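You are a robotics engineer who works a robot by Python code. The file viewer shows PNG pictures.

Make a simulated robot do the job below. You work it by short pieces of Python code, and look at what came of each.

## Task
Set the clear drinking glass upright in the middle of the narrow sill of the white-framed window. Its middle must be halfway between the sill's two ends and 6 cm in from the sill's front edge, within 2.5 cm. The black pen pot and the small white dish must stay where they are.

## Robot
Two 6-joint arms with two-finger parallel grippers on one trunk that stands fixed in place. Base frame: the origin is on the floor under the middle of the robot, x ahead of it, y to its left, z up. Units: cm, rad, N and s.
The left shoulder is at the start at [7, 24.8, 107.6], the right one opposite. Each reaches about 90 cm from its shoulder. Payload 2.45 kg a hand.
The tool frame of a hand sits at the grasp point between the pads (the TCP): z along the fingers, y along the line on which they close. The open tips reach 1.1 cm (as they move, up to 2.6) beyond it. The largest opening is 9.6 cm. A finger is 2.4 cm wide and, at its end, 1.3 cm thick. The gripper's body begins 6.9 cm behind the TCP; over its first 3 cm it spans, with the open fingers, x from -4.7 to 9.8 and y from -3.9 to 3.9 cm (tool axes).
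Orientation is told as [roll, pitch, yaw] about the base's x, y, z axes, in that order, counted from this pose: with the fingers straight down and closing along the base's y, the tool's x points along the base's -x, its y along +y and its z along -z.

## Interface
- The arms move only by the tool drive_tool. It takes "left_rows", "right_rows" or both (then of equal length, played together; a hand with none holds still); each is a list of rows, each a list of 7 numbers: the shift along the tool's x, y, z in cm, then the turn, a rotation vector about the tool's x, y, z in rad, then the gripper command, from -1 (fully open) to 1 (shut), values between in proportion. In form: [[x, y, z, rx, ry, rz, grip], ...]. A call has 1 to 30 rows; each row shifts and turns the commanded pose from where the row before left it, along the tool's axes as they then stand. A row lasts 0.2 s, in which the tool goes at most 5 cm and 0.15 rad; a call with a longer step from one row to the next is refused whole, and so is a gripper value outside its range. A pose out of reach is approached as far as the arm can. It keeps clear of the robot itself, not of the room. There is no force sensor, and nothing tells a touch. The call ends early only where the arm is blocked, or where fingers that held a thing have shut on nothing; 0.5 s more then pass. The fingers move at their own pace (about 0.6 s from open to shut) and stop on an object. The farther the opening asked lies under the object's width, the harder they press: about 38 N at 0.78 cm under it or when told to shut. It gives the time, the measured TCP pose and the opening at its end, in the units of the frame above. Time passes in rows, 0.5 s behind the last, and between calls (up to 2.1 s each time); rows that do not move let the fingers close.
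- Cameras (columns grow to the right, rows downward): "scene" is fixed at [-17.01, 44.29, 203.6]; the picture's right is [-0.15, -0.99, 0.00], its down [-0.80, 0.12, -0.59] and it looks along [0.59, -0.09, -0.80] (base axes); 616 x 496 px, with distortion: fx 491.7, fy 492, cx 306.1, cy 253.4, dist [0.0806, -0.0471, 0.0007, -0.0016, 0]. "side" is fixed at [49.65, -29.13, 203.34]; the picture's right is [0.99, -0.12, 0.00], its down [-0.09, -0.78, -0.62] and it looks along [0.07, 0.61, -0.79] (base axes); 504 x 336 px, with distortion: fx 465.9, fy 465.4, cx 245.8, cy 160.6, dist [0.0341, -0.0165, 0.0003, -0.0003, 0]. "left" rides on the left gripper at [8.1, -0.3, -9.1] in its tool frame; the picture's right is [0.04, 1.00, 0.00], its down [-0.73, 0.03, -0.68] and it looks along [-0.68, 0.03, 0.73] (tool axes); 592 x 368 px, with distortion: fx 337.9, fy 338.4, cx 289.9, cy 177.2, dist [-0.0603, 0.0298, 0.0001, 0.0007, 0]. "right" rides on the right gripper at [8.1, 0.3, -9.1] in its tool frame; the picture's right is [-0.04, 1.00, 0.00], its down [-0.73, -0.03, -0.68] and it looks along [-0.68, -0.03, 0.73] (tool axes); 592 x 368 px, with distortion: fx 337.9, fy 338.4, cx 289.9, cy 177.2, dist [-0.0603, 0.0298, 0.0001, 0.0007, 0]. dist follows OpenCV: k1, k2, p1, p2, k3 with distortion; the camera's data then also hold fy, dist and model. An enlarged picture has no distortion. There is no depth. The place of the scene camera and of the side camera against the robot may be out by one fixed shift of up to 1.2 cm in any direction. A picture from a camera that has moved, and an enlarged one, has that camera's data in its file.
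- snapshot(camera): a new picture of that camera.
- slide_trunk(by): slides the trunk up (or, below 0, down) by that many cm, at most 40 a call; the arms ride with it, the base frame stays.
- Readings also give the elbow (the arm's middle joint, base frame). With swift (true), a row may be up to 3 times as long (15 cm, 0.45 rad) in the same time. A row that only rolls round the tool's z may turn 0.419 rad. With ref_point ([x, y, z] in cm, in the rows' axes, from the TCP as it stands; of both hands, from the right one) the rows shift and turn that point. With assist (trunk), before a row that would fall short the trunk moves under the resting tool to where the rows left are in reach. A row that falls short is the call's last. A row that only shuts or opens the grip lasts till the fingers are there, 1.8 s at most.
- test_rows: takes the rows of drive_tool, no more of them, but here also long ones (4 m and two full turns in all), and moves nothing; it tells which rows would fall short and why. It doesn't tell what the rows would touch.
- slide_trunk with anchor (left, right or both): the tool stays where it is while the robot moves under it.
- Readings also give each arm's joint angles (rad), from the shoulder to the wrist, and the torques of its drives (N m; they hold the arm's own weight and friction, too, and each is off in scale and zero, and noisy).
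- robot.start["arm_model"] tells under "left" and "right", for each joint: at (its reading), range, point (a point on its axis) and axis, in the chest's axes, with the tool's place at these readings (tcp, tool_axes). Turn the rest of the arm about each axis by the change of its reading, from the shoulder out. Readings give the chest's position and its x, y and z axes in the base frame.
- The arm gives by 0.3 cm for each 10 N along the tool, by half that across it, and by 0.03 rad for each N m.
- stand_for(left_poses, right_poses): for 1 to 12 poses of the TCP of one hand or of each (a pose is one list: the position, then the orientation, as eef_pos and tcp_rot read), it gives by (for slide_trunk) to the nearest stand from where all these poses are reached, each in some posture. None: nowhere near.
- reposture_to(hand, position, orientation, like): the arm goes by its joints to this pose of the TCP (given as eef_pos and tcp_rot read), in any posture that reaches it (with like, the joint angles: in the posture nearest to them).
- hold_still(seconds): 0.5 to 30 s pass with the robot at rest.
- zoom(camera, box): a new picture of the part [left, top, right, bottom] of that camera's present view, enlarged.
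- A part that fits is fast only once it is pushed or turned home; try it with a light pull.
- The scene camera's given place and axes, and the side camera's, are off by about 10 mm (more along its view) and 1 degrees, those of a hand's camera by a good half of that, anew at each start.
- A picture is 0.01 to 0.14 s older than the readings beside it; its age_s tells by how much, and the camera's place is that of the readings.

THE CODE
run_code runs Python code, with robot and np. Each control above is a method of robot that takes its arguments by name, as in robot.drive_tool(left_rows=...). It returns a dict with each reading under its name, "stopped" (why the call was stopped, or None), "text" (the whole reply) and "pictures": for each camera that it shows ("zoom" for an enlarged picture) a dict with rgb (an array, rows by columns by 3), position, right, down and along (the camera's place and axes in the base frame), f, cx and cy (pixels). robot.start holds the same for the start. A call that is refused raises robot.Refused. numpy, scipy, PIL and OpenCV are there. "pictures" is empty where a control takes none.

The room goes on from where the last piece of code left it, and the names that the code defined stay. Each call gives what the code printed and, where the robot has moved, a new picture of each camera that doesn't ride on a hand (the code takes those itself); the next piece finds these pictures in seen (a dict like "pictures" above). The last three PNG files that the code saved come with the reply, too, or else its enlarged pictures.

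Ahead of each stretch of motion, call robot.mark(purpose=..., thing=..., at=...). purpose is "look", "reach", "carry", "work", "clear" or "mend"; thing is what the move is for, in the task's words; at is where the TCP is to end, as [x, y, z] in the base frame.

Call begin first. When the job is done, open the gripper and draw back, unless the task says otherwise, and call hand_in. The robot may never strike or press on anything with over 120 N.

Request:
begin()

```text
The code runs in /workdir/runs/start0.
t: 0.0
left_eef_pos: [26.91, 84.5, 115.77]
left_tcp_rot: [0.001, 0.0, -0.001]
left_opening: 9.59
left_joint angles: [2.798, 1.051, 0.0, 0.278, -1.065, -1.932, -1.107]
left_joint torques: [8.05, -24.06, -1.24, -1.31, -0.26, -0.16, 0.11]
left_elbow: [16.31, 57.48, 124.35]
right_eef_pos: [56.37, -24.72, 118.98]
right_tcp_rot: [0.001, 0.001, -0.001]
right_opening: 9.61
right_joint angles: [2.735, 0.003, 0.0, 1.302, -0.002, -1.431, -0.002]
right_joint torques: [14.27, -0.38, -0.32, -8.15, 0.2, 0.01, -0.07]
right_elbow: [24.48, -24.93, 140.92]
trunk travel left (down, up): [-56.1, 27.9]
chest position: [0.33, 0.26, 107.63]
chest axes: [[1.0, 0.0, -0.0028], [0.0, 1.0, -0.0022], [0.0028, 0.0022, 1.0]]
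at 0 s; pictures: scene, side
```

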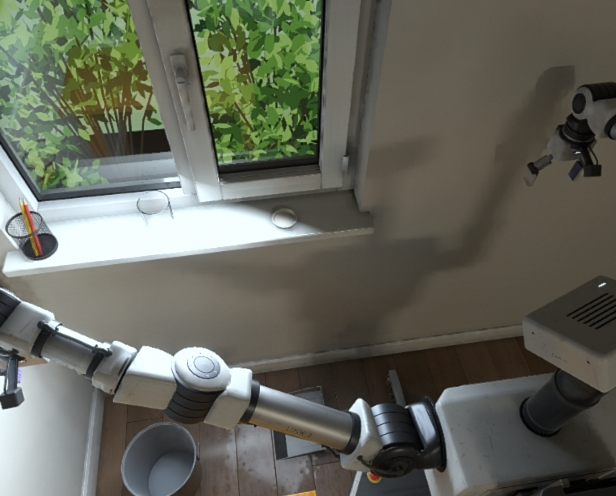

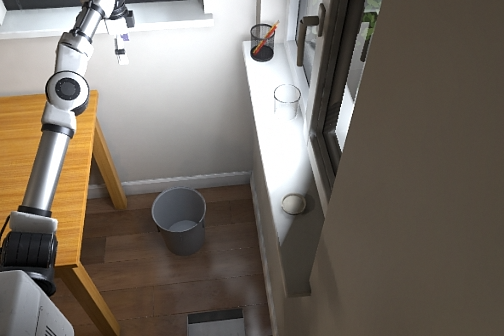

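```python
import json
from PIL import Image
print(robot.start.keys())
print(robot.start["text"])
print(json.dumps(robot.start["arm_model"],default=lambda o: np.round(o,3).tolist()))
for k,v in robot.start["pictures"].items():
    print(k,{a:(b if a!='rgb' else b.shape) for a,b in v.items()})
z1=robot.zoom(camera="scene",box=[0,150,200,310])
z2=robot.zoom(camera="scene",box=[200,130,400,290])
z3=robot.zoom(camera="side",box=[190,0,400,140])
for z in (z1,z2,z3):
    print({a:(b if a!='rgb' else b.shape) for a,b in z['pictures']['zoom'].items()})
```

```text
dict_keys(['stopped', 'text', 't', 'left_eef_pos', 'left_tcp_rot', 'left_opening', 'left_joint angles', 'left_joint torques', 'left_elbow', 'right_eef_pos', 'right_tcp_rot', 'right_opening', 'right_joint angles', 'right_joint torques', 'right_elbow', 'trunk travel left (down, up)', 'chest position', 'chest axes', 'pictures', 'arm_model'])
t: 0.0
left_eef_pos: [26.91, 84.5, 115.77]
left_tcp_rot: [0.001, 0.0, -0.001]
left_opening: 9.59
left_joint angles: [2.798, 1.051, 0.0, 0.278, -1.065, -1.932, -1.107]
left_joint torques: [8.05, -24.06, -1.24, -1.31, -0.26, -0.16, 0.11]
left_elbow: [16.31, 57.48, 124.35]
right_eef_pos: [56.37, -24.72, 118.98]
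right_tcp_rot: [0.001, 0.001, -0.001]
right_opening: 9.61
right_joint angles: [2.735, 0.003, 0.0, 1.302, -0.002, -1.431, -0.002]
right_joint torques: [14.27, -0.38, -0.32, -8.15, 0.2, 0.01, -0.07]
right_elbow: [24.48, -24.93, 140.92]
trunk travel left (down, up): [-56.1, 27.9]
chest position: [0.33, 0.26, 107.63]
chest axes: [[1.0, 0.0, -0.0028], [0.0, 1.0, -0.0022], [0.0028, 0.0022, 1.0]]
{"left": {"at": [2.79794, 1.05139, 0.0, 0.27681, -1.06465, -1.9319, -1.10689], "range": [[-1.15192, 2.96706], [-0.40143, 2.56563], [0.0, 0.0], [0.03491, 2.51327], [-2.86234, 2.86234], [-2.00713, 2.00713], [-3.00197, 3.00197]], "point": [[6.7, 17.35, 0.08], [6.7, 24.59, 0.1], [8.57, 34.36, 5.39], [15.86, 57.17, 16.72], [17.35, 66.21, 21.7], [26.18, 83.86, 29.33], [26.21, 83.9, 23.83]], "axis": [[0.0, -1.0, -0.0022], [-0.9424, -0.0007, 0.3344], [0.0, 0.0, 0.0], [-0.2903, 0.4982, -0.817], [-0.4173, -0.8342, -0.3605], [0.8939, -0.4482, 0.0025], [-0.0057, -0.0057, 1.0]], "slides": [false, false, false, false, false, false, false], "tcp": [26.29, 83.98, 8.67], "tool_axes": [[-1.0, 0.0008, -0.0056], [0.0007, 1.0, 0.0057], [0.0057, 0.0057, -1.0]]}, "right": {"at": [2.73423, 0.00349, 0.0, 1.30132, -0.00175, -1.43047, -0.00105], "range": [[-1.15192, 2.96706], [-0.40143, 2.56563], [0.0, 0.0], [0.03491, 2.51327], [-2.86234, 2.86234], [-2.00713, 2.00713], [-3.00197, 3.00197]], "point": [[6.7, -17.83, 0.0], [6.7, -25.06, -0.01], [11.14, -25.12, 10.35], [24.35, -25.26, 33.31], [34.63, -25.29, 35.04], [55.6, -25.3, 32.19], [55.63, -25.28, 26.69]], "axis": [[0.0, -1.0, -0.0022], [0.9193, 0.0009, -0.3936], [0.0, 0.0, 0.0], [0.0013, 1.0, 0.0053], [0.9909, -0.0006, -0.1346], [-0.0011, -1.0, -0.0036], [0.0052, 0.0036, -1.0]], "slides": [false, false, false, false, false, false, false], "tcp": [55.71, -25.22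, 11.53], "tool_axes": [[-1.0, 0.0, -0.0052], [0.0, 1.0, 0.0036], [0.0052, 0.0036, -1.0]]}}
scene {'position': array([-17.01,  44.29, 203.6 ]), 'right': array([-0.1462, -0.9893,  0.    ]), 'down': array([-0.796 ,  0.1176, -0.5937]), 'along': array([ 0.5874, -0.0868, -0.8047]), 'f': 491.7, 'cx': 306.1, 'cy': 253.4, 'fy': 492.0, 'dist': array([ 0.0806, -0.0471,  0.0007, -0.0016,  0.    ]), 'model': 'radial', 'age_s': 0.066, 'rgb': (496, 616, 3)}
right {'position': array([ 48.39, -24.42, 127.97]), 'right': array([ 0.0393,  0.9992, -0.0023]), 'down': array([ 0.7331, -0.0274,  0.6796]), 'along': array([ 0.679 , -0.0284, -0.7337]), 'f': 337.9, 'cx': 289.9, 'cy': 177.2, 'fy': 338.4, 'dist': array([-0.0603,  0.0298,  0.0001,  0.0007,  0.    ]), 'model': 'radial', 'age_s': 0.028, 'rgb': (368, 592, 3)}
left {'position': array([ 18.79,  84.15, 124.86]), 'right': array([-3.860e-02,  9.992e-01,  9.000e-04]), 'down': array([0.7324, 0.0277, 0.6803]), 'along': array([ 0.6798,  0.0269, -0.7329]), 'f': 337.9, 'cx': 289.9, 'cy': 177.2, 'fy': 338.4, 'dist': array([-0.0603,  0.0298,  0.0001,  0.0007,  0.    ]), 'model': 'radial', 'age_s': 0.021, 'rgb': (368, 592, 3)}
side {'position': array([ 49.65, -29.13, 203.34]), 'right': array([ 0.9927, -0.1204,  0.    ]), 'down': array([-0.0946, -0.7802, -0.6184]), 'along': array([ 0.0745,  0.6139, -0.7859]), 'f': 465.9, 'cx': 245.8, 'cy': 160.6, 'fy': 465.4, 'dist': array([ 0.0341, -0.0165,  0.0003, -0.0003,  0.    ]), 'model': 'radial', 'age_s': 0.069, 'rgb': (336, 504, 3)}
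{'position': array([-17.01,  44.29, 203.6 ]), 'right': array([-0.1462, -0.9893,  0.    ]), 'down': array([-0.796 ,  0.1176, -0.5937]), 'along': array([ 0.5874, -0.0868, -0.8047]), 'f': 1548.7, 'cx': 943.4, 'cy': 323.3, 'age_s': 0.066, 'rgb': (500, 616, 3)}
{'position': array([-17.01,  44.29, 203.6 ]), 'right': array([-0.1462, -0.9893,  0.    ]), 'down': array([-0.796 ,  0.1176, -0.5937]), 'along': array([ 0.5874, -0.0868, -0.8047]), 'f': 1520.3, 'cx': 326.3, 'cy': 383.5, 'age_s': 0.066, 'rgb': (500, 616, 3)}
{'position': array([ 49.65, -29.13, 203.34]), 'right': array([ 0.9927, -0.1204,  0.    ]), 'down': array([-0.0946, -0.7802, -0.6184]), 'along': array([ 0.0745,  0.6139, -0.7859]), 'f': 1107.5, 'cx': 135.5, 'cy': 380.6, 'age_s': 0.069, 'rgb': (332, 504, 3)}
at 0 s; pictures: 002_zoom.png, 003_zoom.png, 004_zoom.png
```

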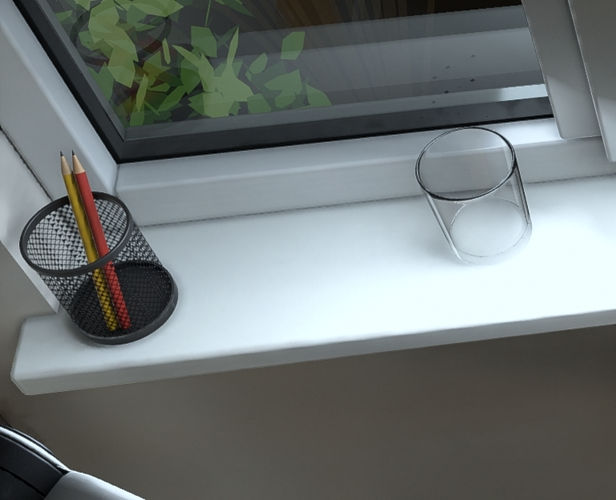

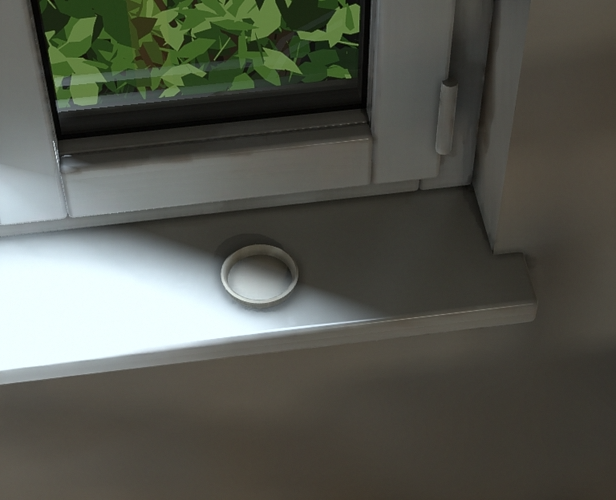

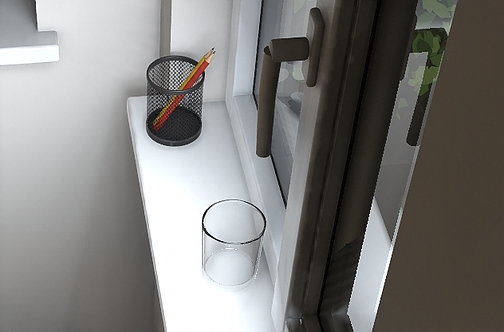

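```python
def save(p,name,s=1):
    im=Image.fromarray(p['rgb'].astype(np.uint8))
    if s!=1: im=im.resize((int(im.width*s),int(im.height*s)),Image.LANCZOS)
    im.save(name)
S=robot.start['pictures']
save(S['left'],'l.png',2);save(S['right'],'r.png',2)
z=robot.zoom(camera="side",box=[0,0,252,168]);save(z['pictures']['zoom'],'s.png',2)
```

```text
at 0 s; pictures: l.png, r.png, s.png
```

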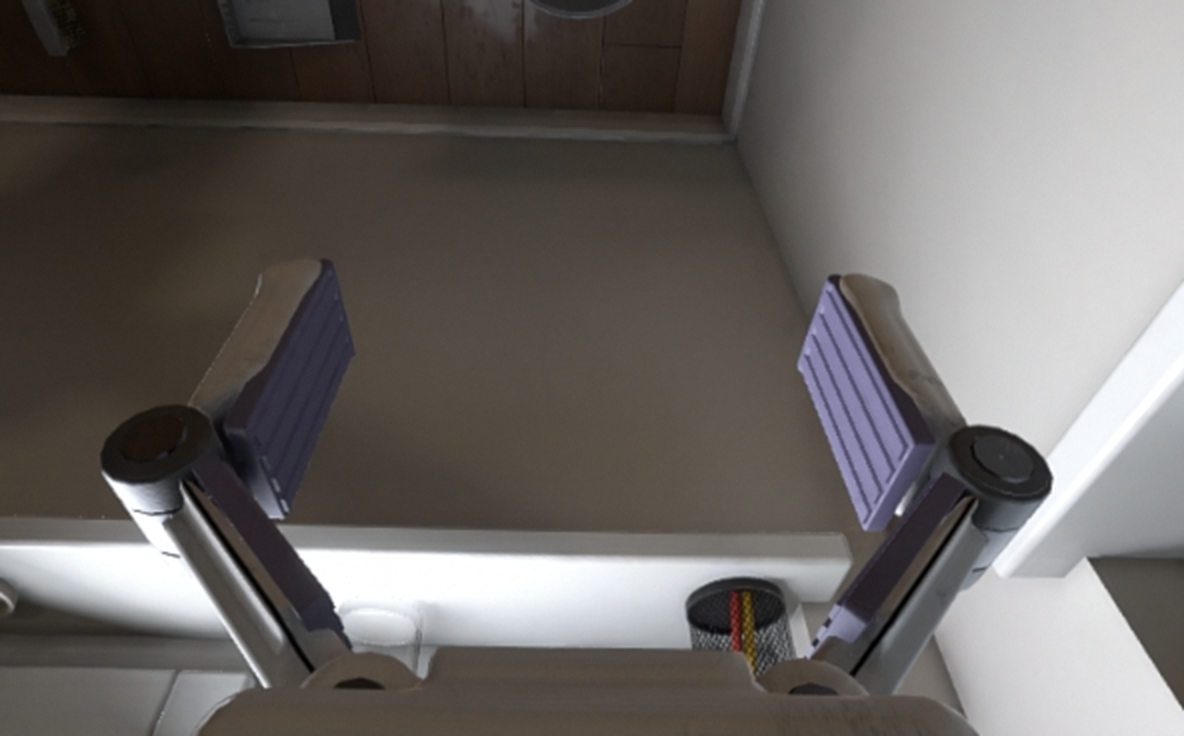

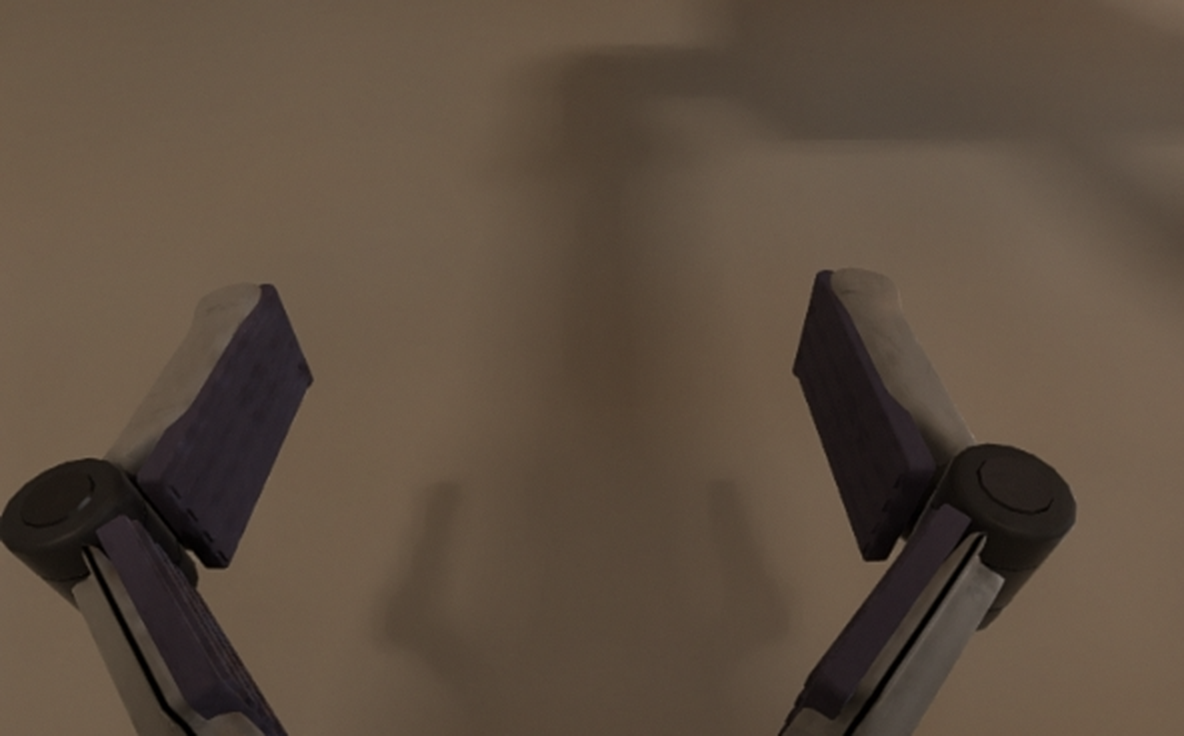

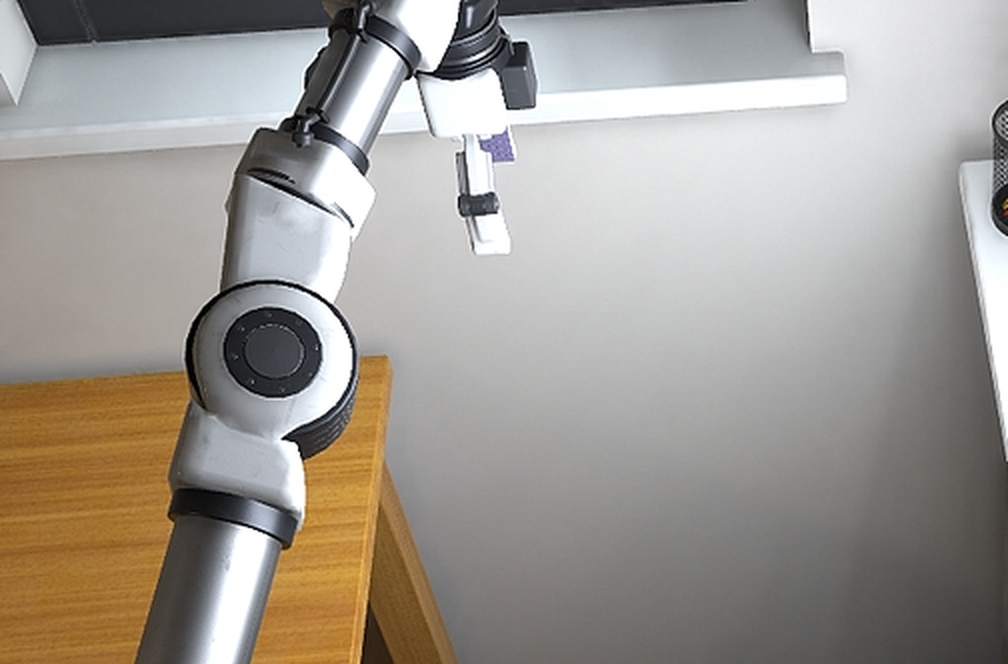

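```python
import cv2
Z={}
def zz(name,cam,box,s=1.5):
    z=robot.zoom(camera=cam,box=box)['pictures']['zoom'];Z[name]=z;save(z,name+'.png',s);print(name,z['rgb'].shape,z['f'],z['cx'],z['cy']);return z
zz('scL','scene',[0,215,100,295],2)
zz('scR','scene',[300,175,400,255],2)
zz('scG','scene',[105,170,205,250],2)
```

```text
scL (500, 616, 3) 3119.5 1898.4 240.4
scR (500, 616, 3) 3033.2 37.6 486.5
scG (500, 616, 3) 3094.3 1248.3 521.7
at 0 s; pictures: scL.png, scR.png, scG.png
```

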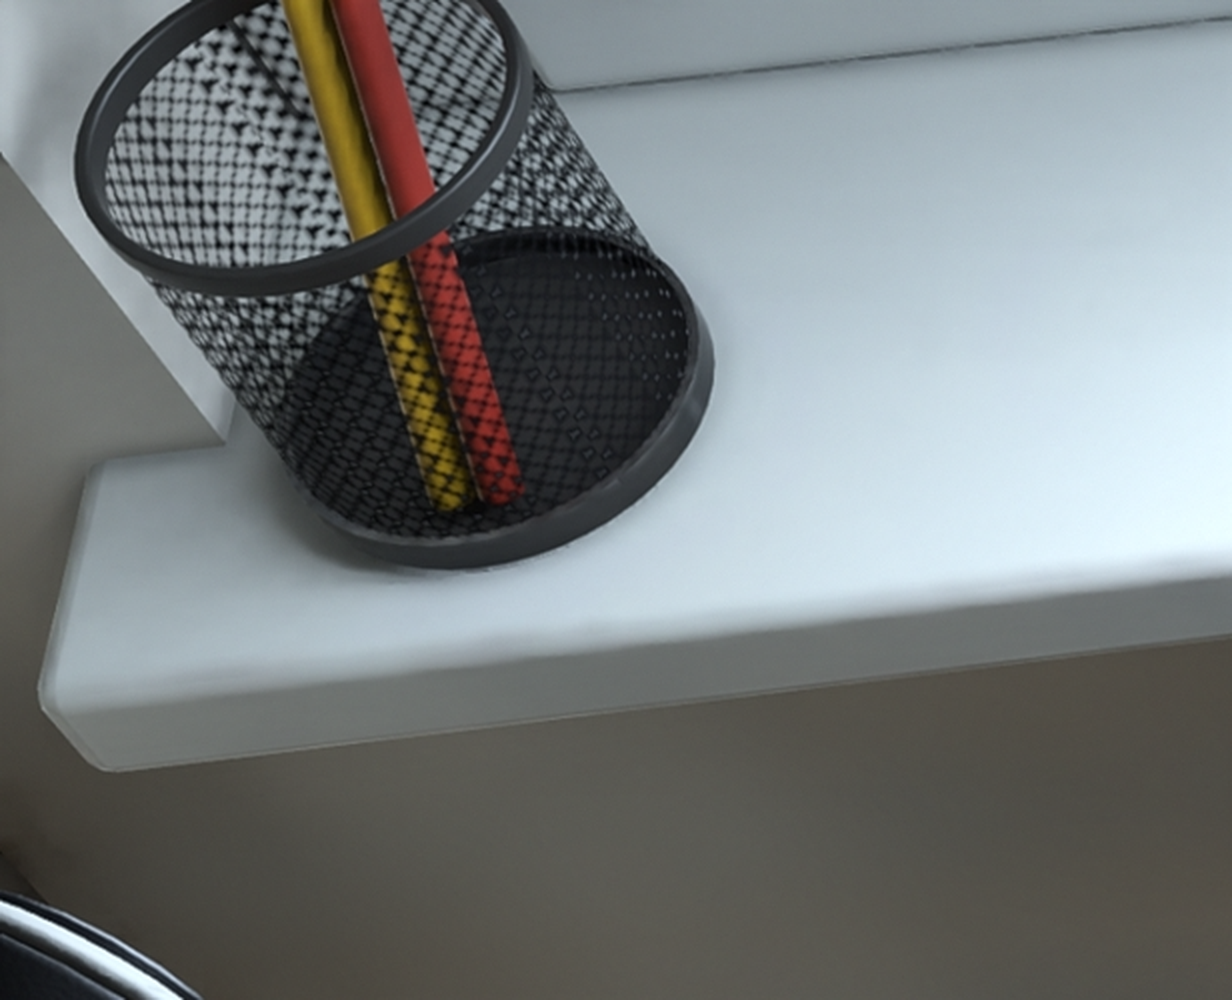

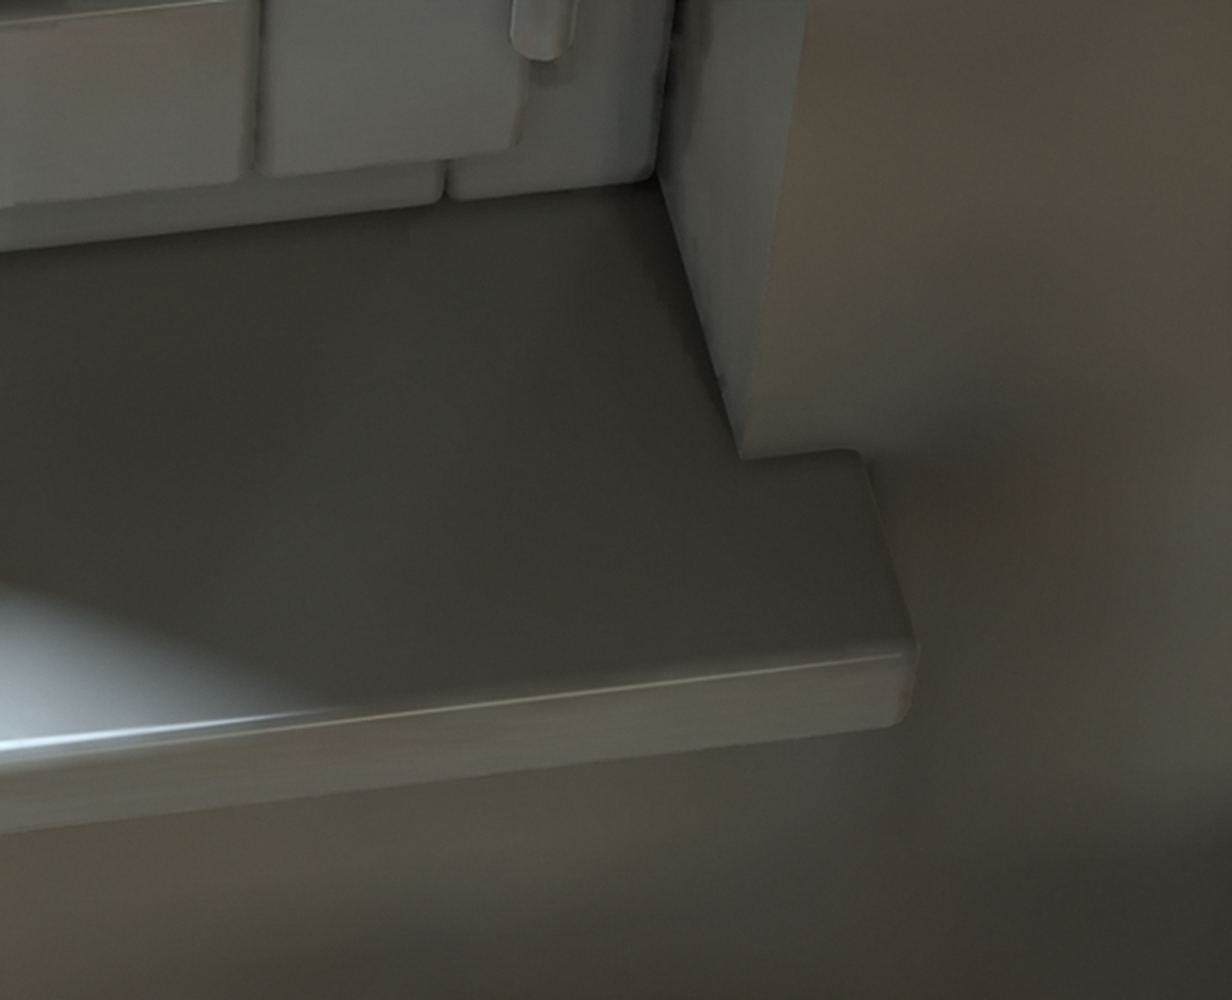

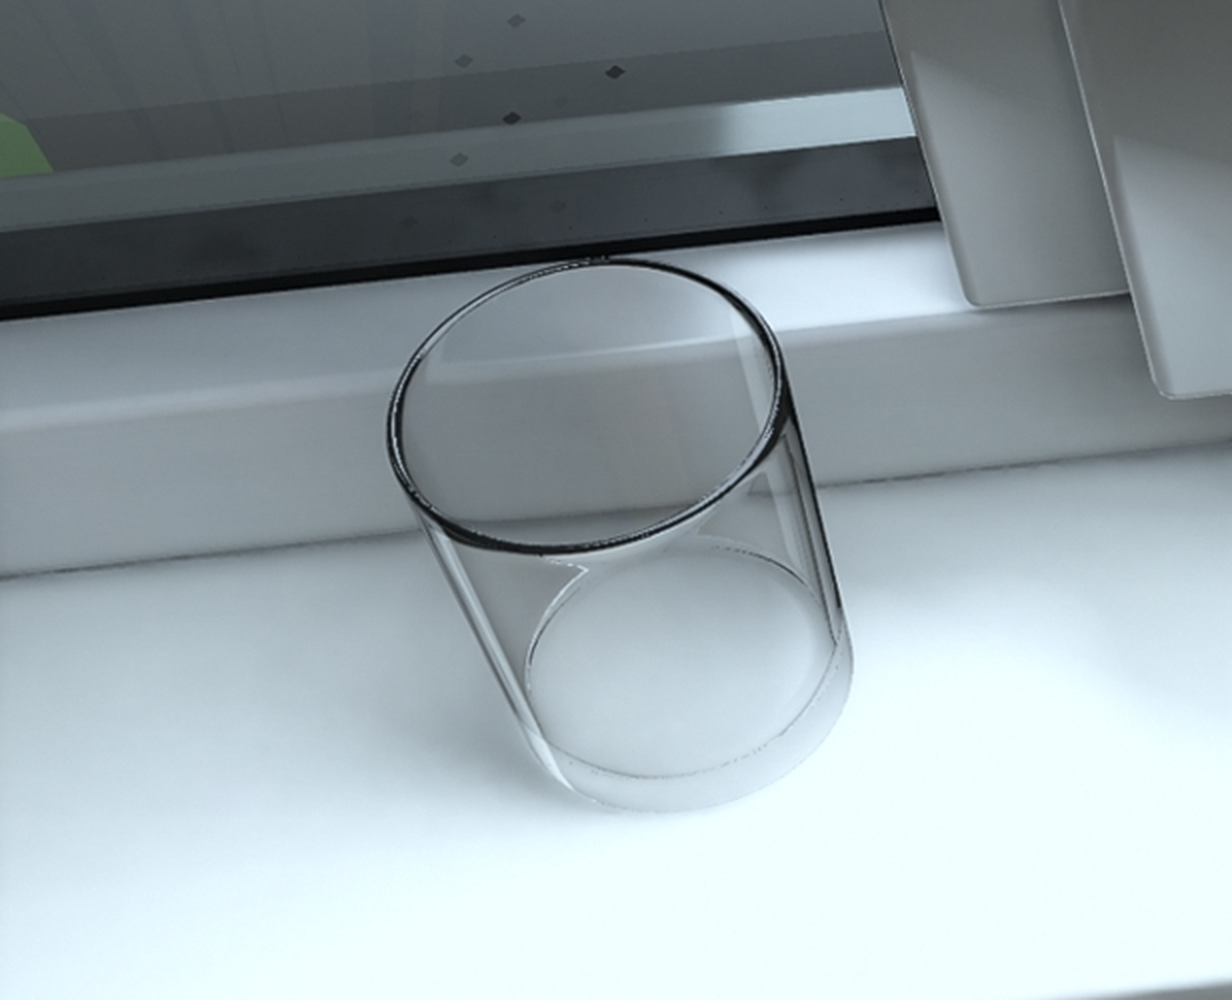

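```python
zz('siL','side',[220,15,310,75],2)
zz('siR','side',[255,250,345,310],2)
zz('siG','side',[240,72,330,132],2)
```

```text
siL (332, 504, 3) 2585.7 145.5 806.5
siR (332, 504, 3) 2585.7 -48.1 -495.6
siG (332, 504, 3) 2574.8 35.4 489.5
at 0 s; pictures: siL.png, siR.png, siG.png
```

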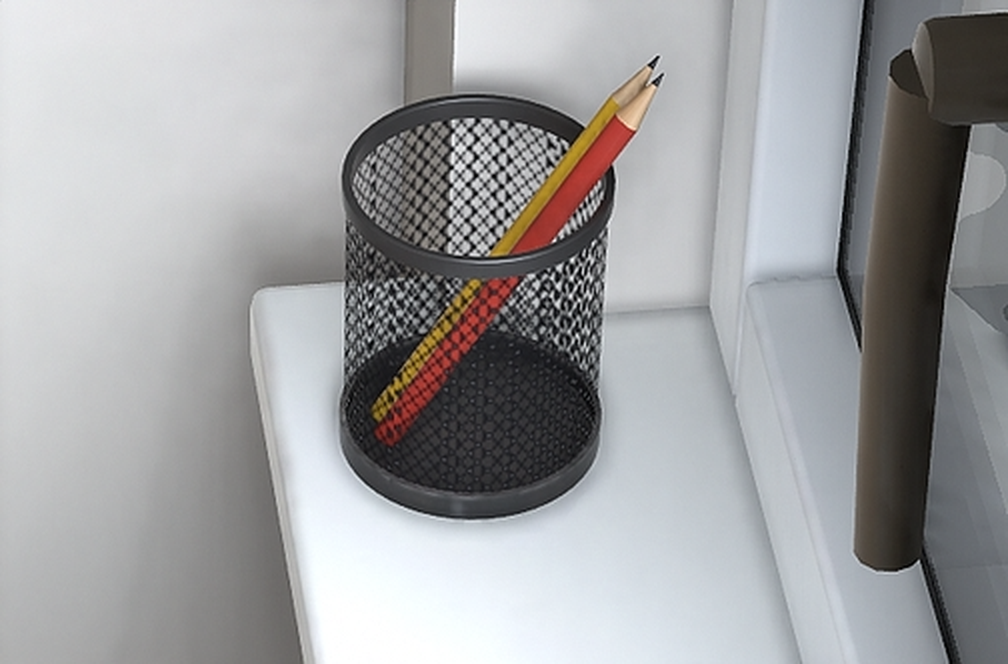

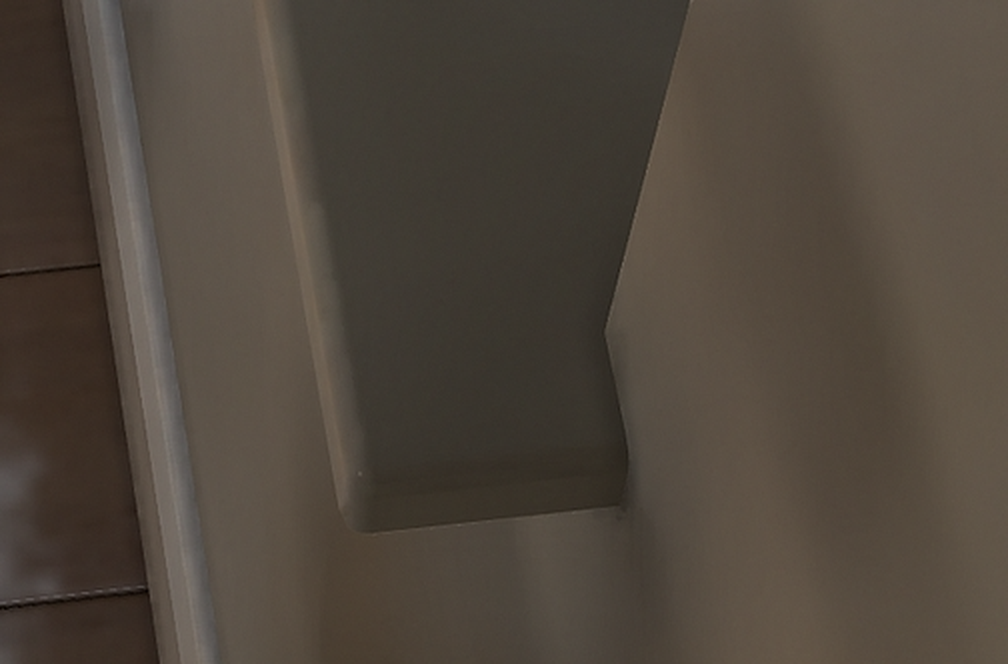

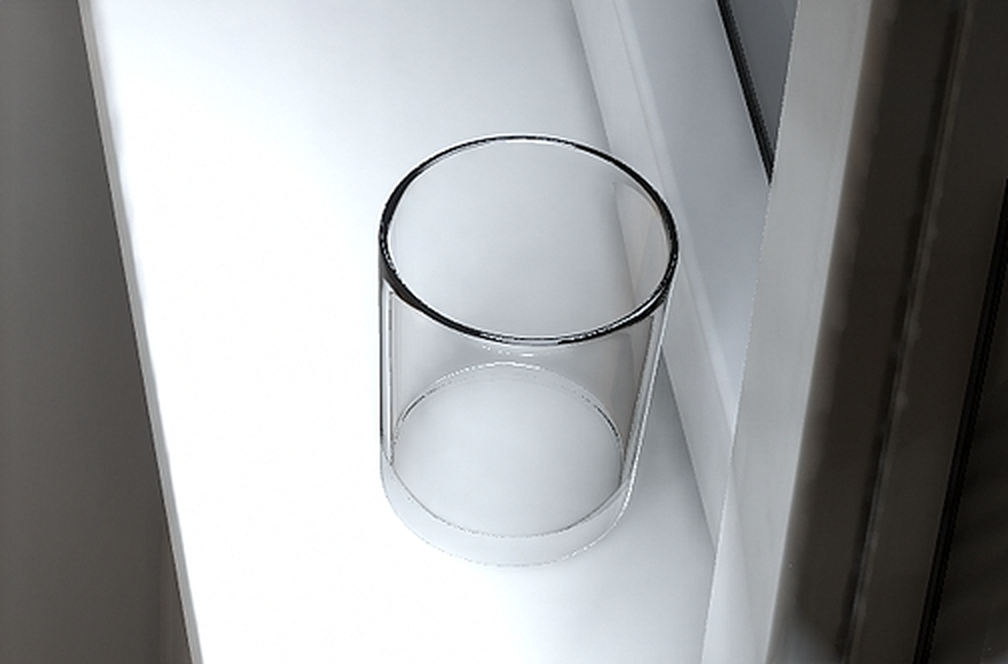

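```python
def ray(p,u,v,s=1):
    u=(u+.5)/s-.5; v=(v+.5)/s-.5
    if 'dist' in p and p.get('dist') is not None:
        K=np.array([[p['f'],0,p['cx']],[0,p.get('fy',p['f']),p['cy']],[0,0,1]])
        x,y=cv2.undistortPoints(np.array([[[u,v]]],float),K,np.array(p['dist'],float))[0,0]
    else: x=(u-p['cx'])/p['f'];y=(v-p['cy'])/p['f']
    d=np.array(p['along'])+x*np.array(p['right'])+y*np.array(p['down'])
    return np.array(p['position'],float),d/np.linalg.norm(d)
def tri(*rs):
    A=np.zeros((3,3));b=np.zeros(3)
    for o,d in rs:
        M=np.eye(3)-np.outer(d,d);A+=M;b+=M@o
    X=np.linalg.solve(A,b)
    return X.round(2),[round(float(np.linalg.norm(np.cross(X-o,d))),2) for o,d in rs]
def onz(r,z):
    o,d=r;return o+d*(z-o[2])/d[2]
def proj(p,X,s=1):
    X=np.atleast_2d(X)-p['position'];c=np.stack([X@p['right'],X@p['down'],X@p['along']],1)
    K=np.array([[p['f'],0,p['cx']],[0,p.get('fy',p['f']),p['cy']],[0,0,1]])
    uv=cv2.projectPoints(c,np.zeros(3),np.zeros(3),K,np.array(p.get('dist',np.zeros(5)),float))[0][:,0]
    return (uv+.5)*s-.5
print('L front',tri(ray(Z['scL'],38,704,2),ray(Z['siL'],251,288,2)))
print('L front 3',tri(ray(Z['scL'],38,704,2),ray(Z['siL'],251,288,2),ray(S['left'],851,557,2)))
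print('R front',tri(ray(Z['scR'],918,650,2),ray(Z['siR'],354,482,2)))
print('R wall',tri(ray(Z['scR'],860,448,2),ray(Z['siR'],630,455,2)))
print('R reveal',tri(ray(Z['scR'],742,459,2),ray(Z['siR'],605,332,2)))
print('rim',tri(ray(Z['scG'],587,405,2),ray(Z['siG'],529,239,2)))
print('inner bottom',tri(ray(Z['scG'],683,660,2),ray(Z['siG'],508,450,2)))
Z['sc1']=z1['pictures']['zoom']
print('pencil tip',tri(ray(Z['sc1'],72,151),ray(Z['siL'],662,73,2)))
zz('scH','scene',[130,40,240,140],2)
zz('siH','side',[270,0,370,75],2)
zz('lG','left',[130,250,290,350],2)
```

```text
L front (array([ 65.5 , 109.71,  97.26]), [0.76, 0.76])
L front 3 (array([ 65.24, 108.42,  97.73]), [1.45, 0.34, 1.24])
R front (array([64.69, 12.75, 99.1 ]), [0.73, 0.73])
R wall (array([70.61, 12.68, 99.12]), [0.8, 0.8])
R reveal (array([70.64, 15.43, 99.15]), [0.8, 0.8])
rim (array([ 74.54,  70.43, 107.33]), [0.85, 0.85])
inner bottom (array([74.5 , 70.37, 99.2 ]), [0.8, 0.8])
pencil tip (array([ 76.93, 100.73, 111.02]), [0.88, 0.88])
scH (500, 616, 3) 2498.7 914.1 1069.1
siH (332, 504, 3) 2066.8 -76.3 710.8
lG (373, 592, 3) 1214.6 590.3 -262.0
at 0 s; pictures: scH.png, siH.png, lG.png
```

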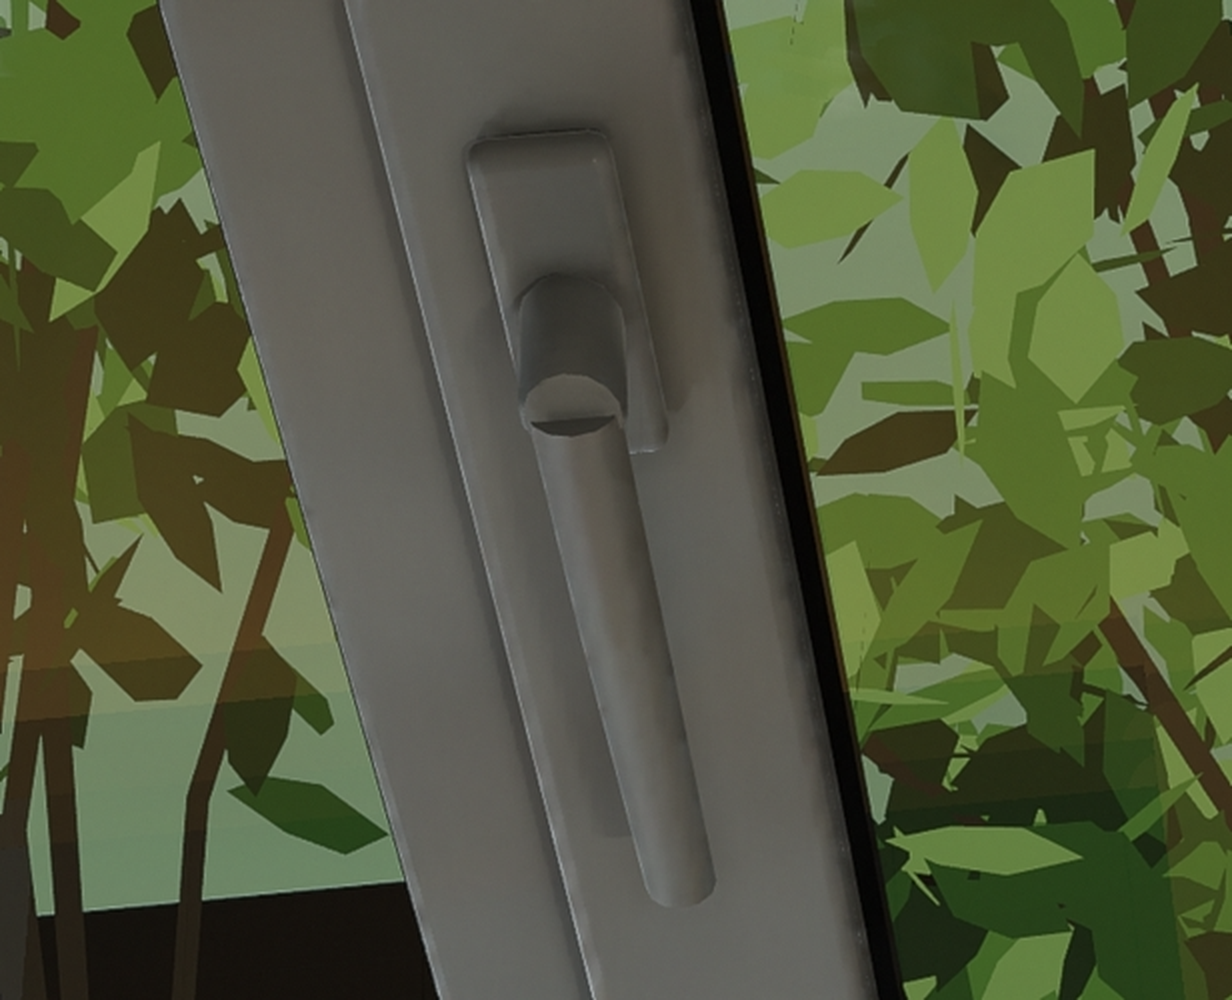

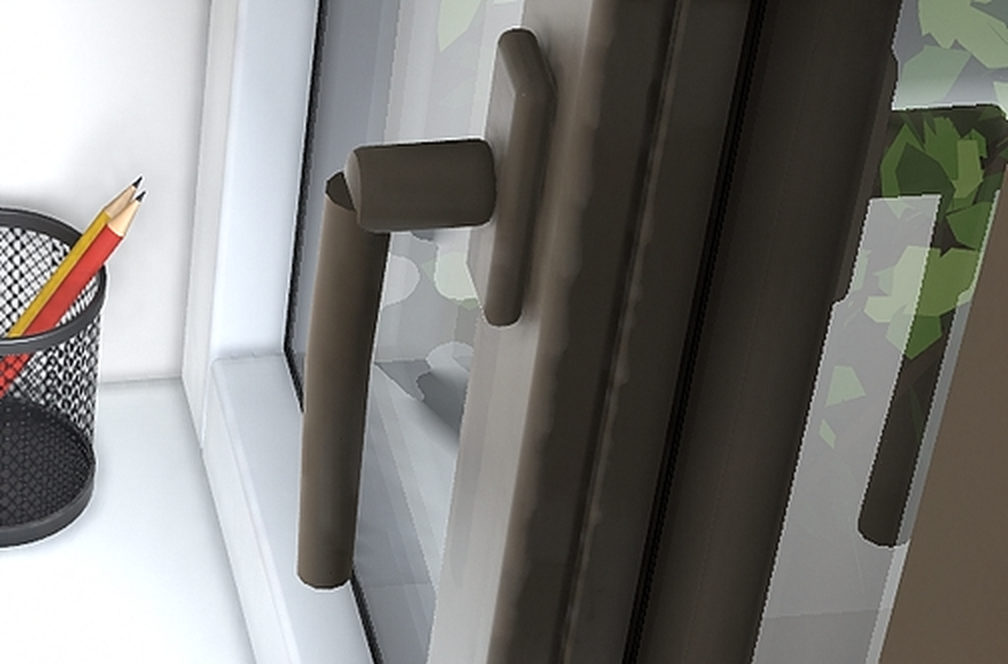

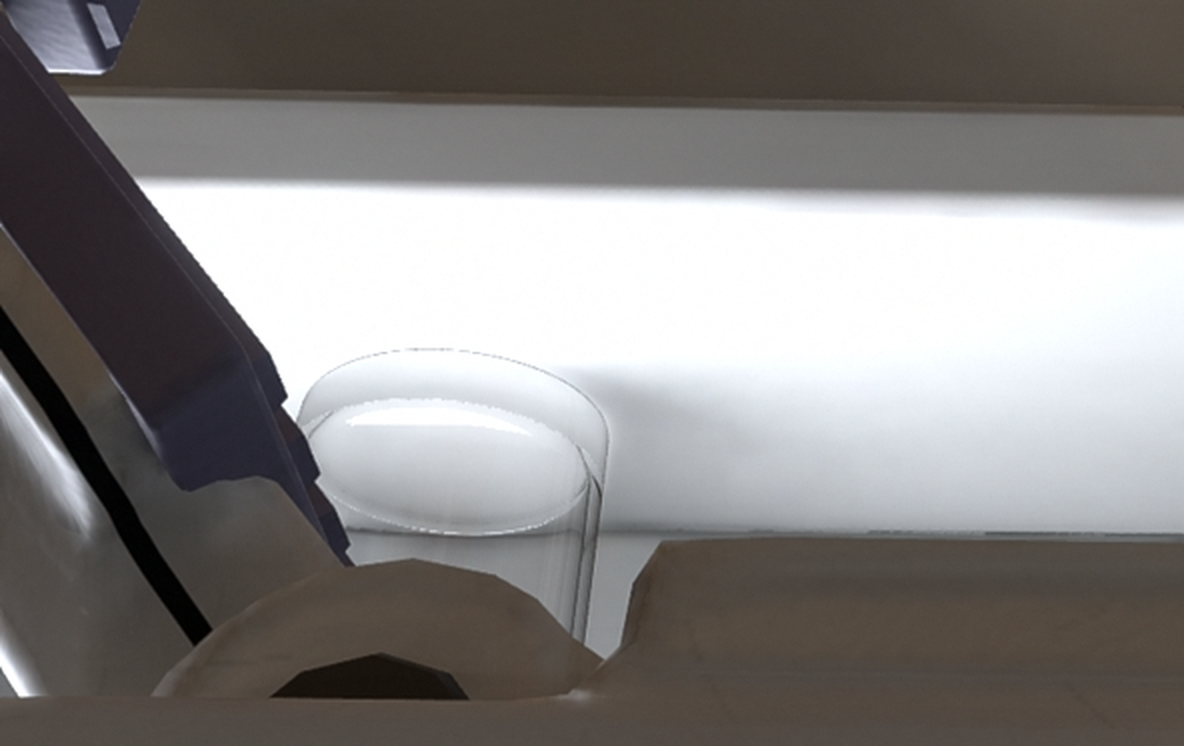

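```python
print('handle bottom',tri(ray(Z['scH'],680,885,2),ray(Z['siH'],324,574,2)))
print('handle top',tri(ray(Z['scH'],572,410,2),ray(Z['siH'],349,185,2)))
zz('lL','left',[330,250,460,340],2)
zz('lF','left',[90,0,250,100],2)
zz('scF','scene',[250,360,410,490],2)
```

```text
handle bottom (array([ 73.35,  56.15, 130.41]), [0.89, 0.89])
handle top (array([ 72.78,  56.07, 142.83]), [0.88, 0.88])
lL (373, 592, 3) 1352.8 -132.4 -292.2
lF (373, 592, 3) 1205.7 734.6 649.3
scF (500, 616, 3) 1904.1 215.8 -405.1
at 0 s; pictures: lL.png, lF.png, scF.png
```

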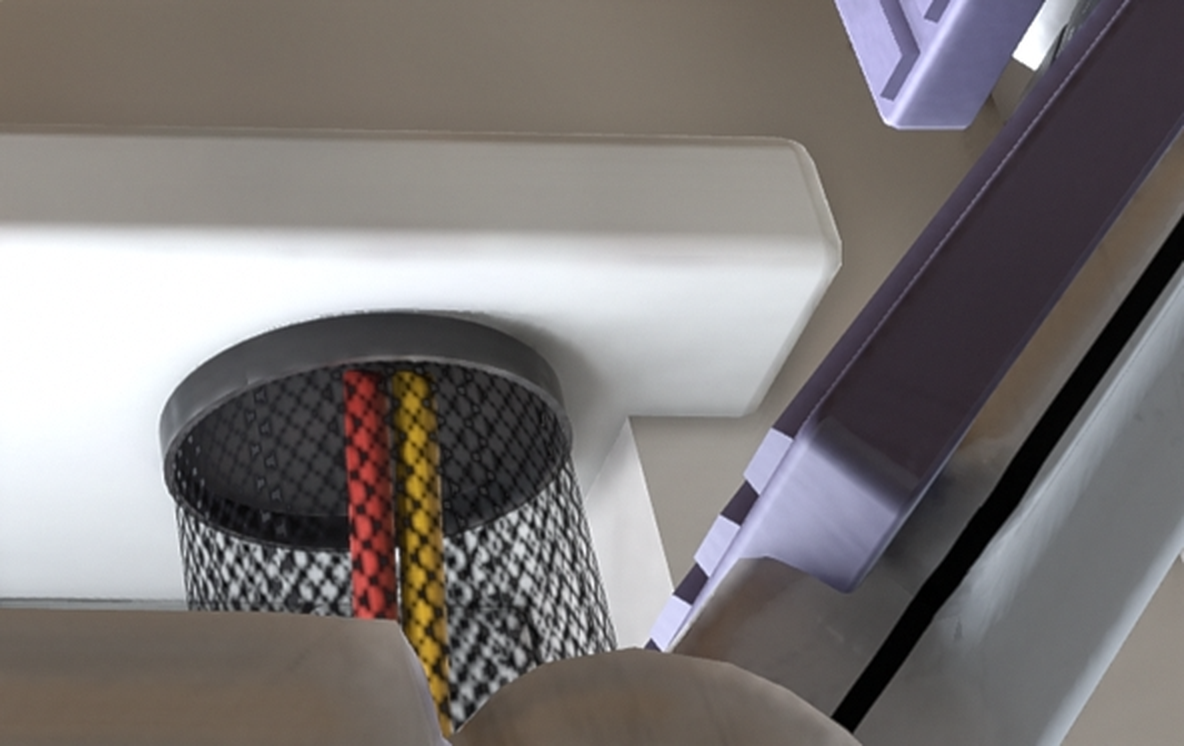

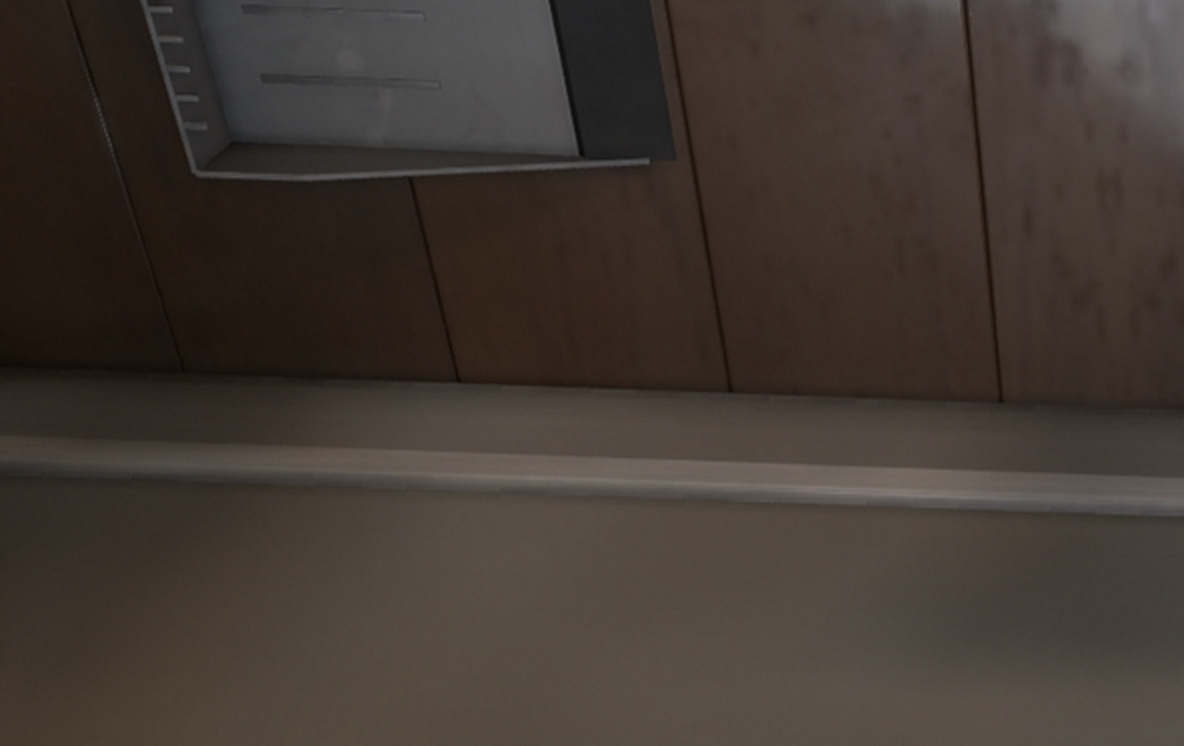

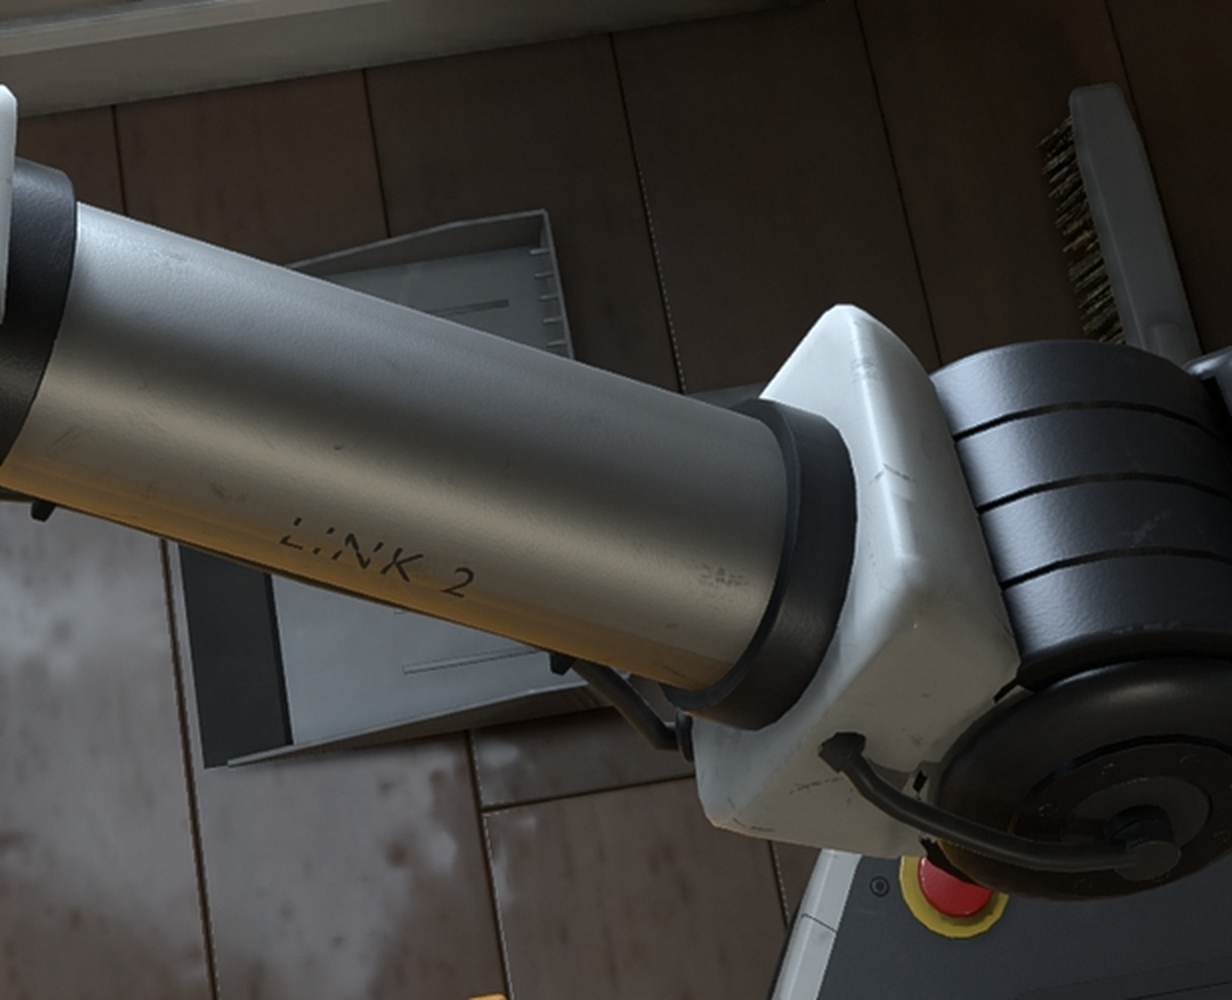

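```python
zz('scRH','scene',[510,120,610,200],2)
zz('siLH','side',[90,20,170,75],2)
zz('lW','left',[470,230,590,310],2)
```

```text
scRH (500, 616, 3) 3113.1 -1271.4 832.1
siLH (332, 504, 3) 2813.1 948.2 846.7
lW (373, 592, 3) 1518.6 -809.0 -240.7
at 0 s; pictures: scRH.png, siLH.png, lW.png
```

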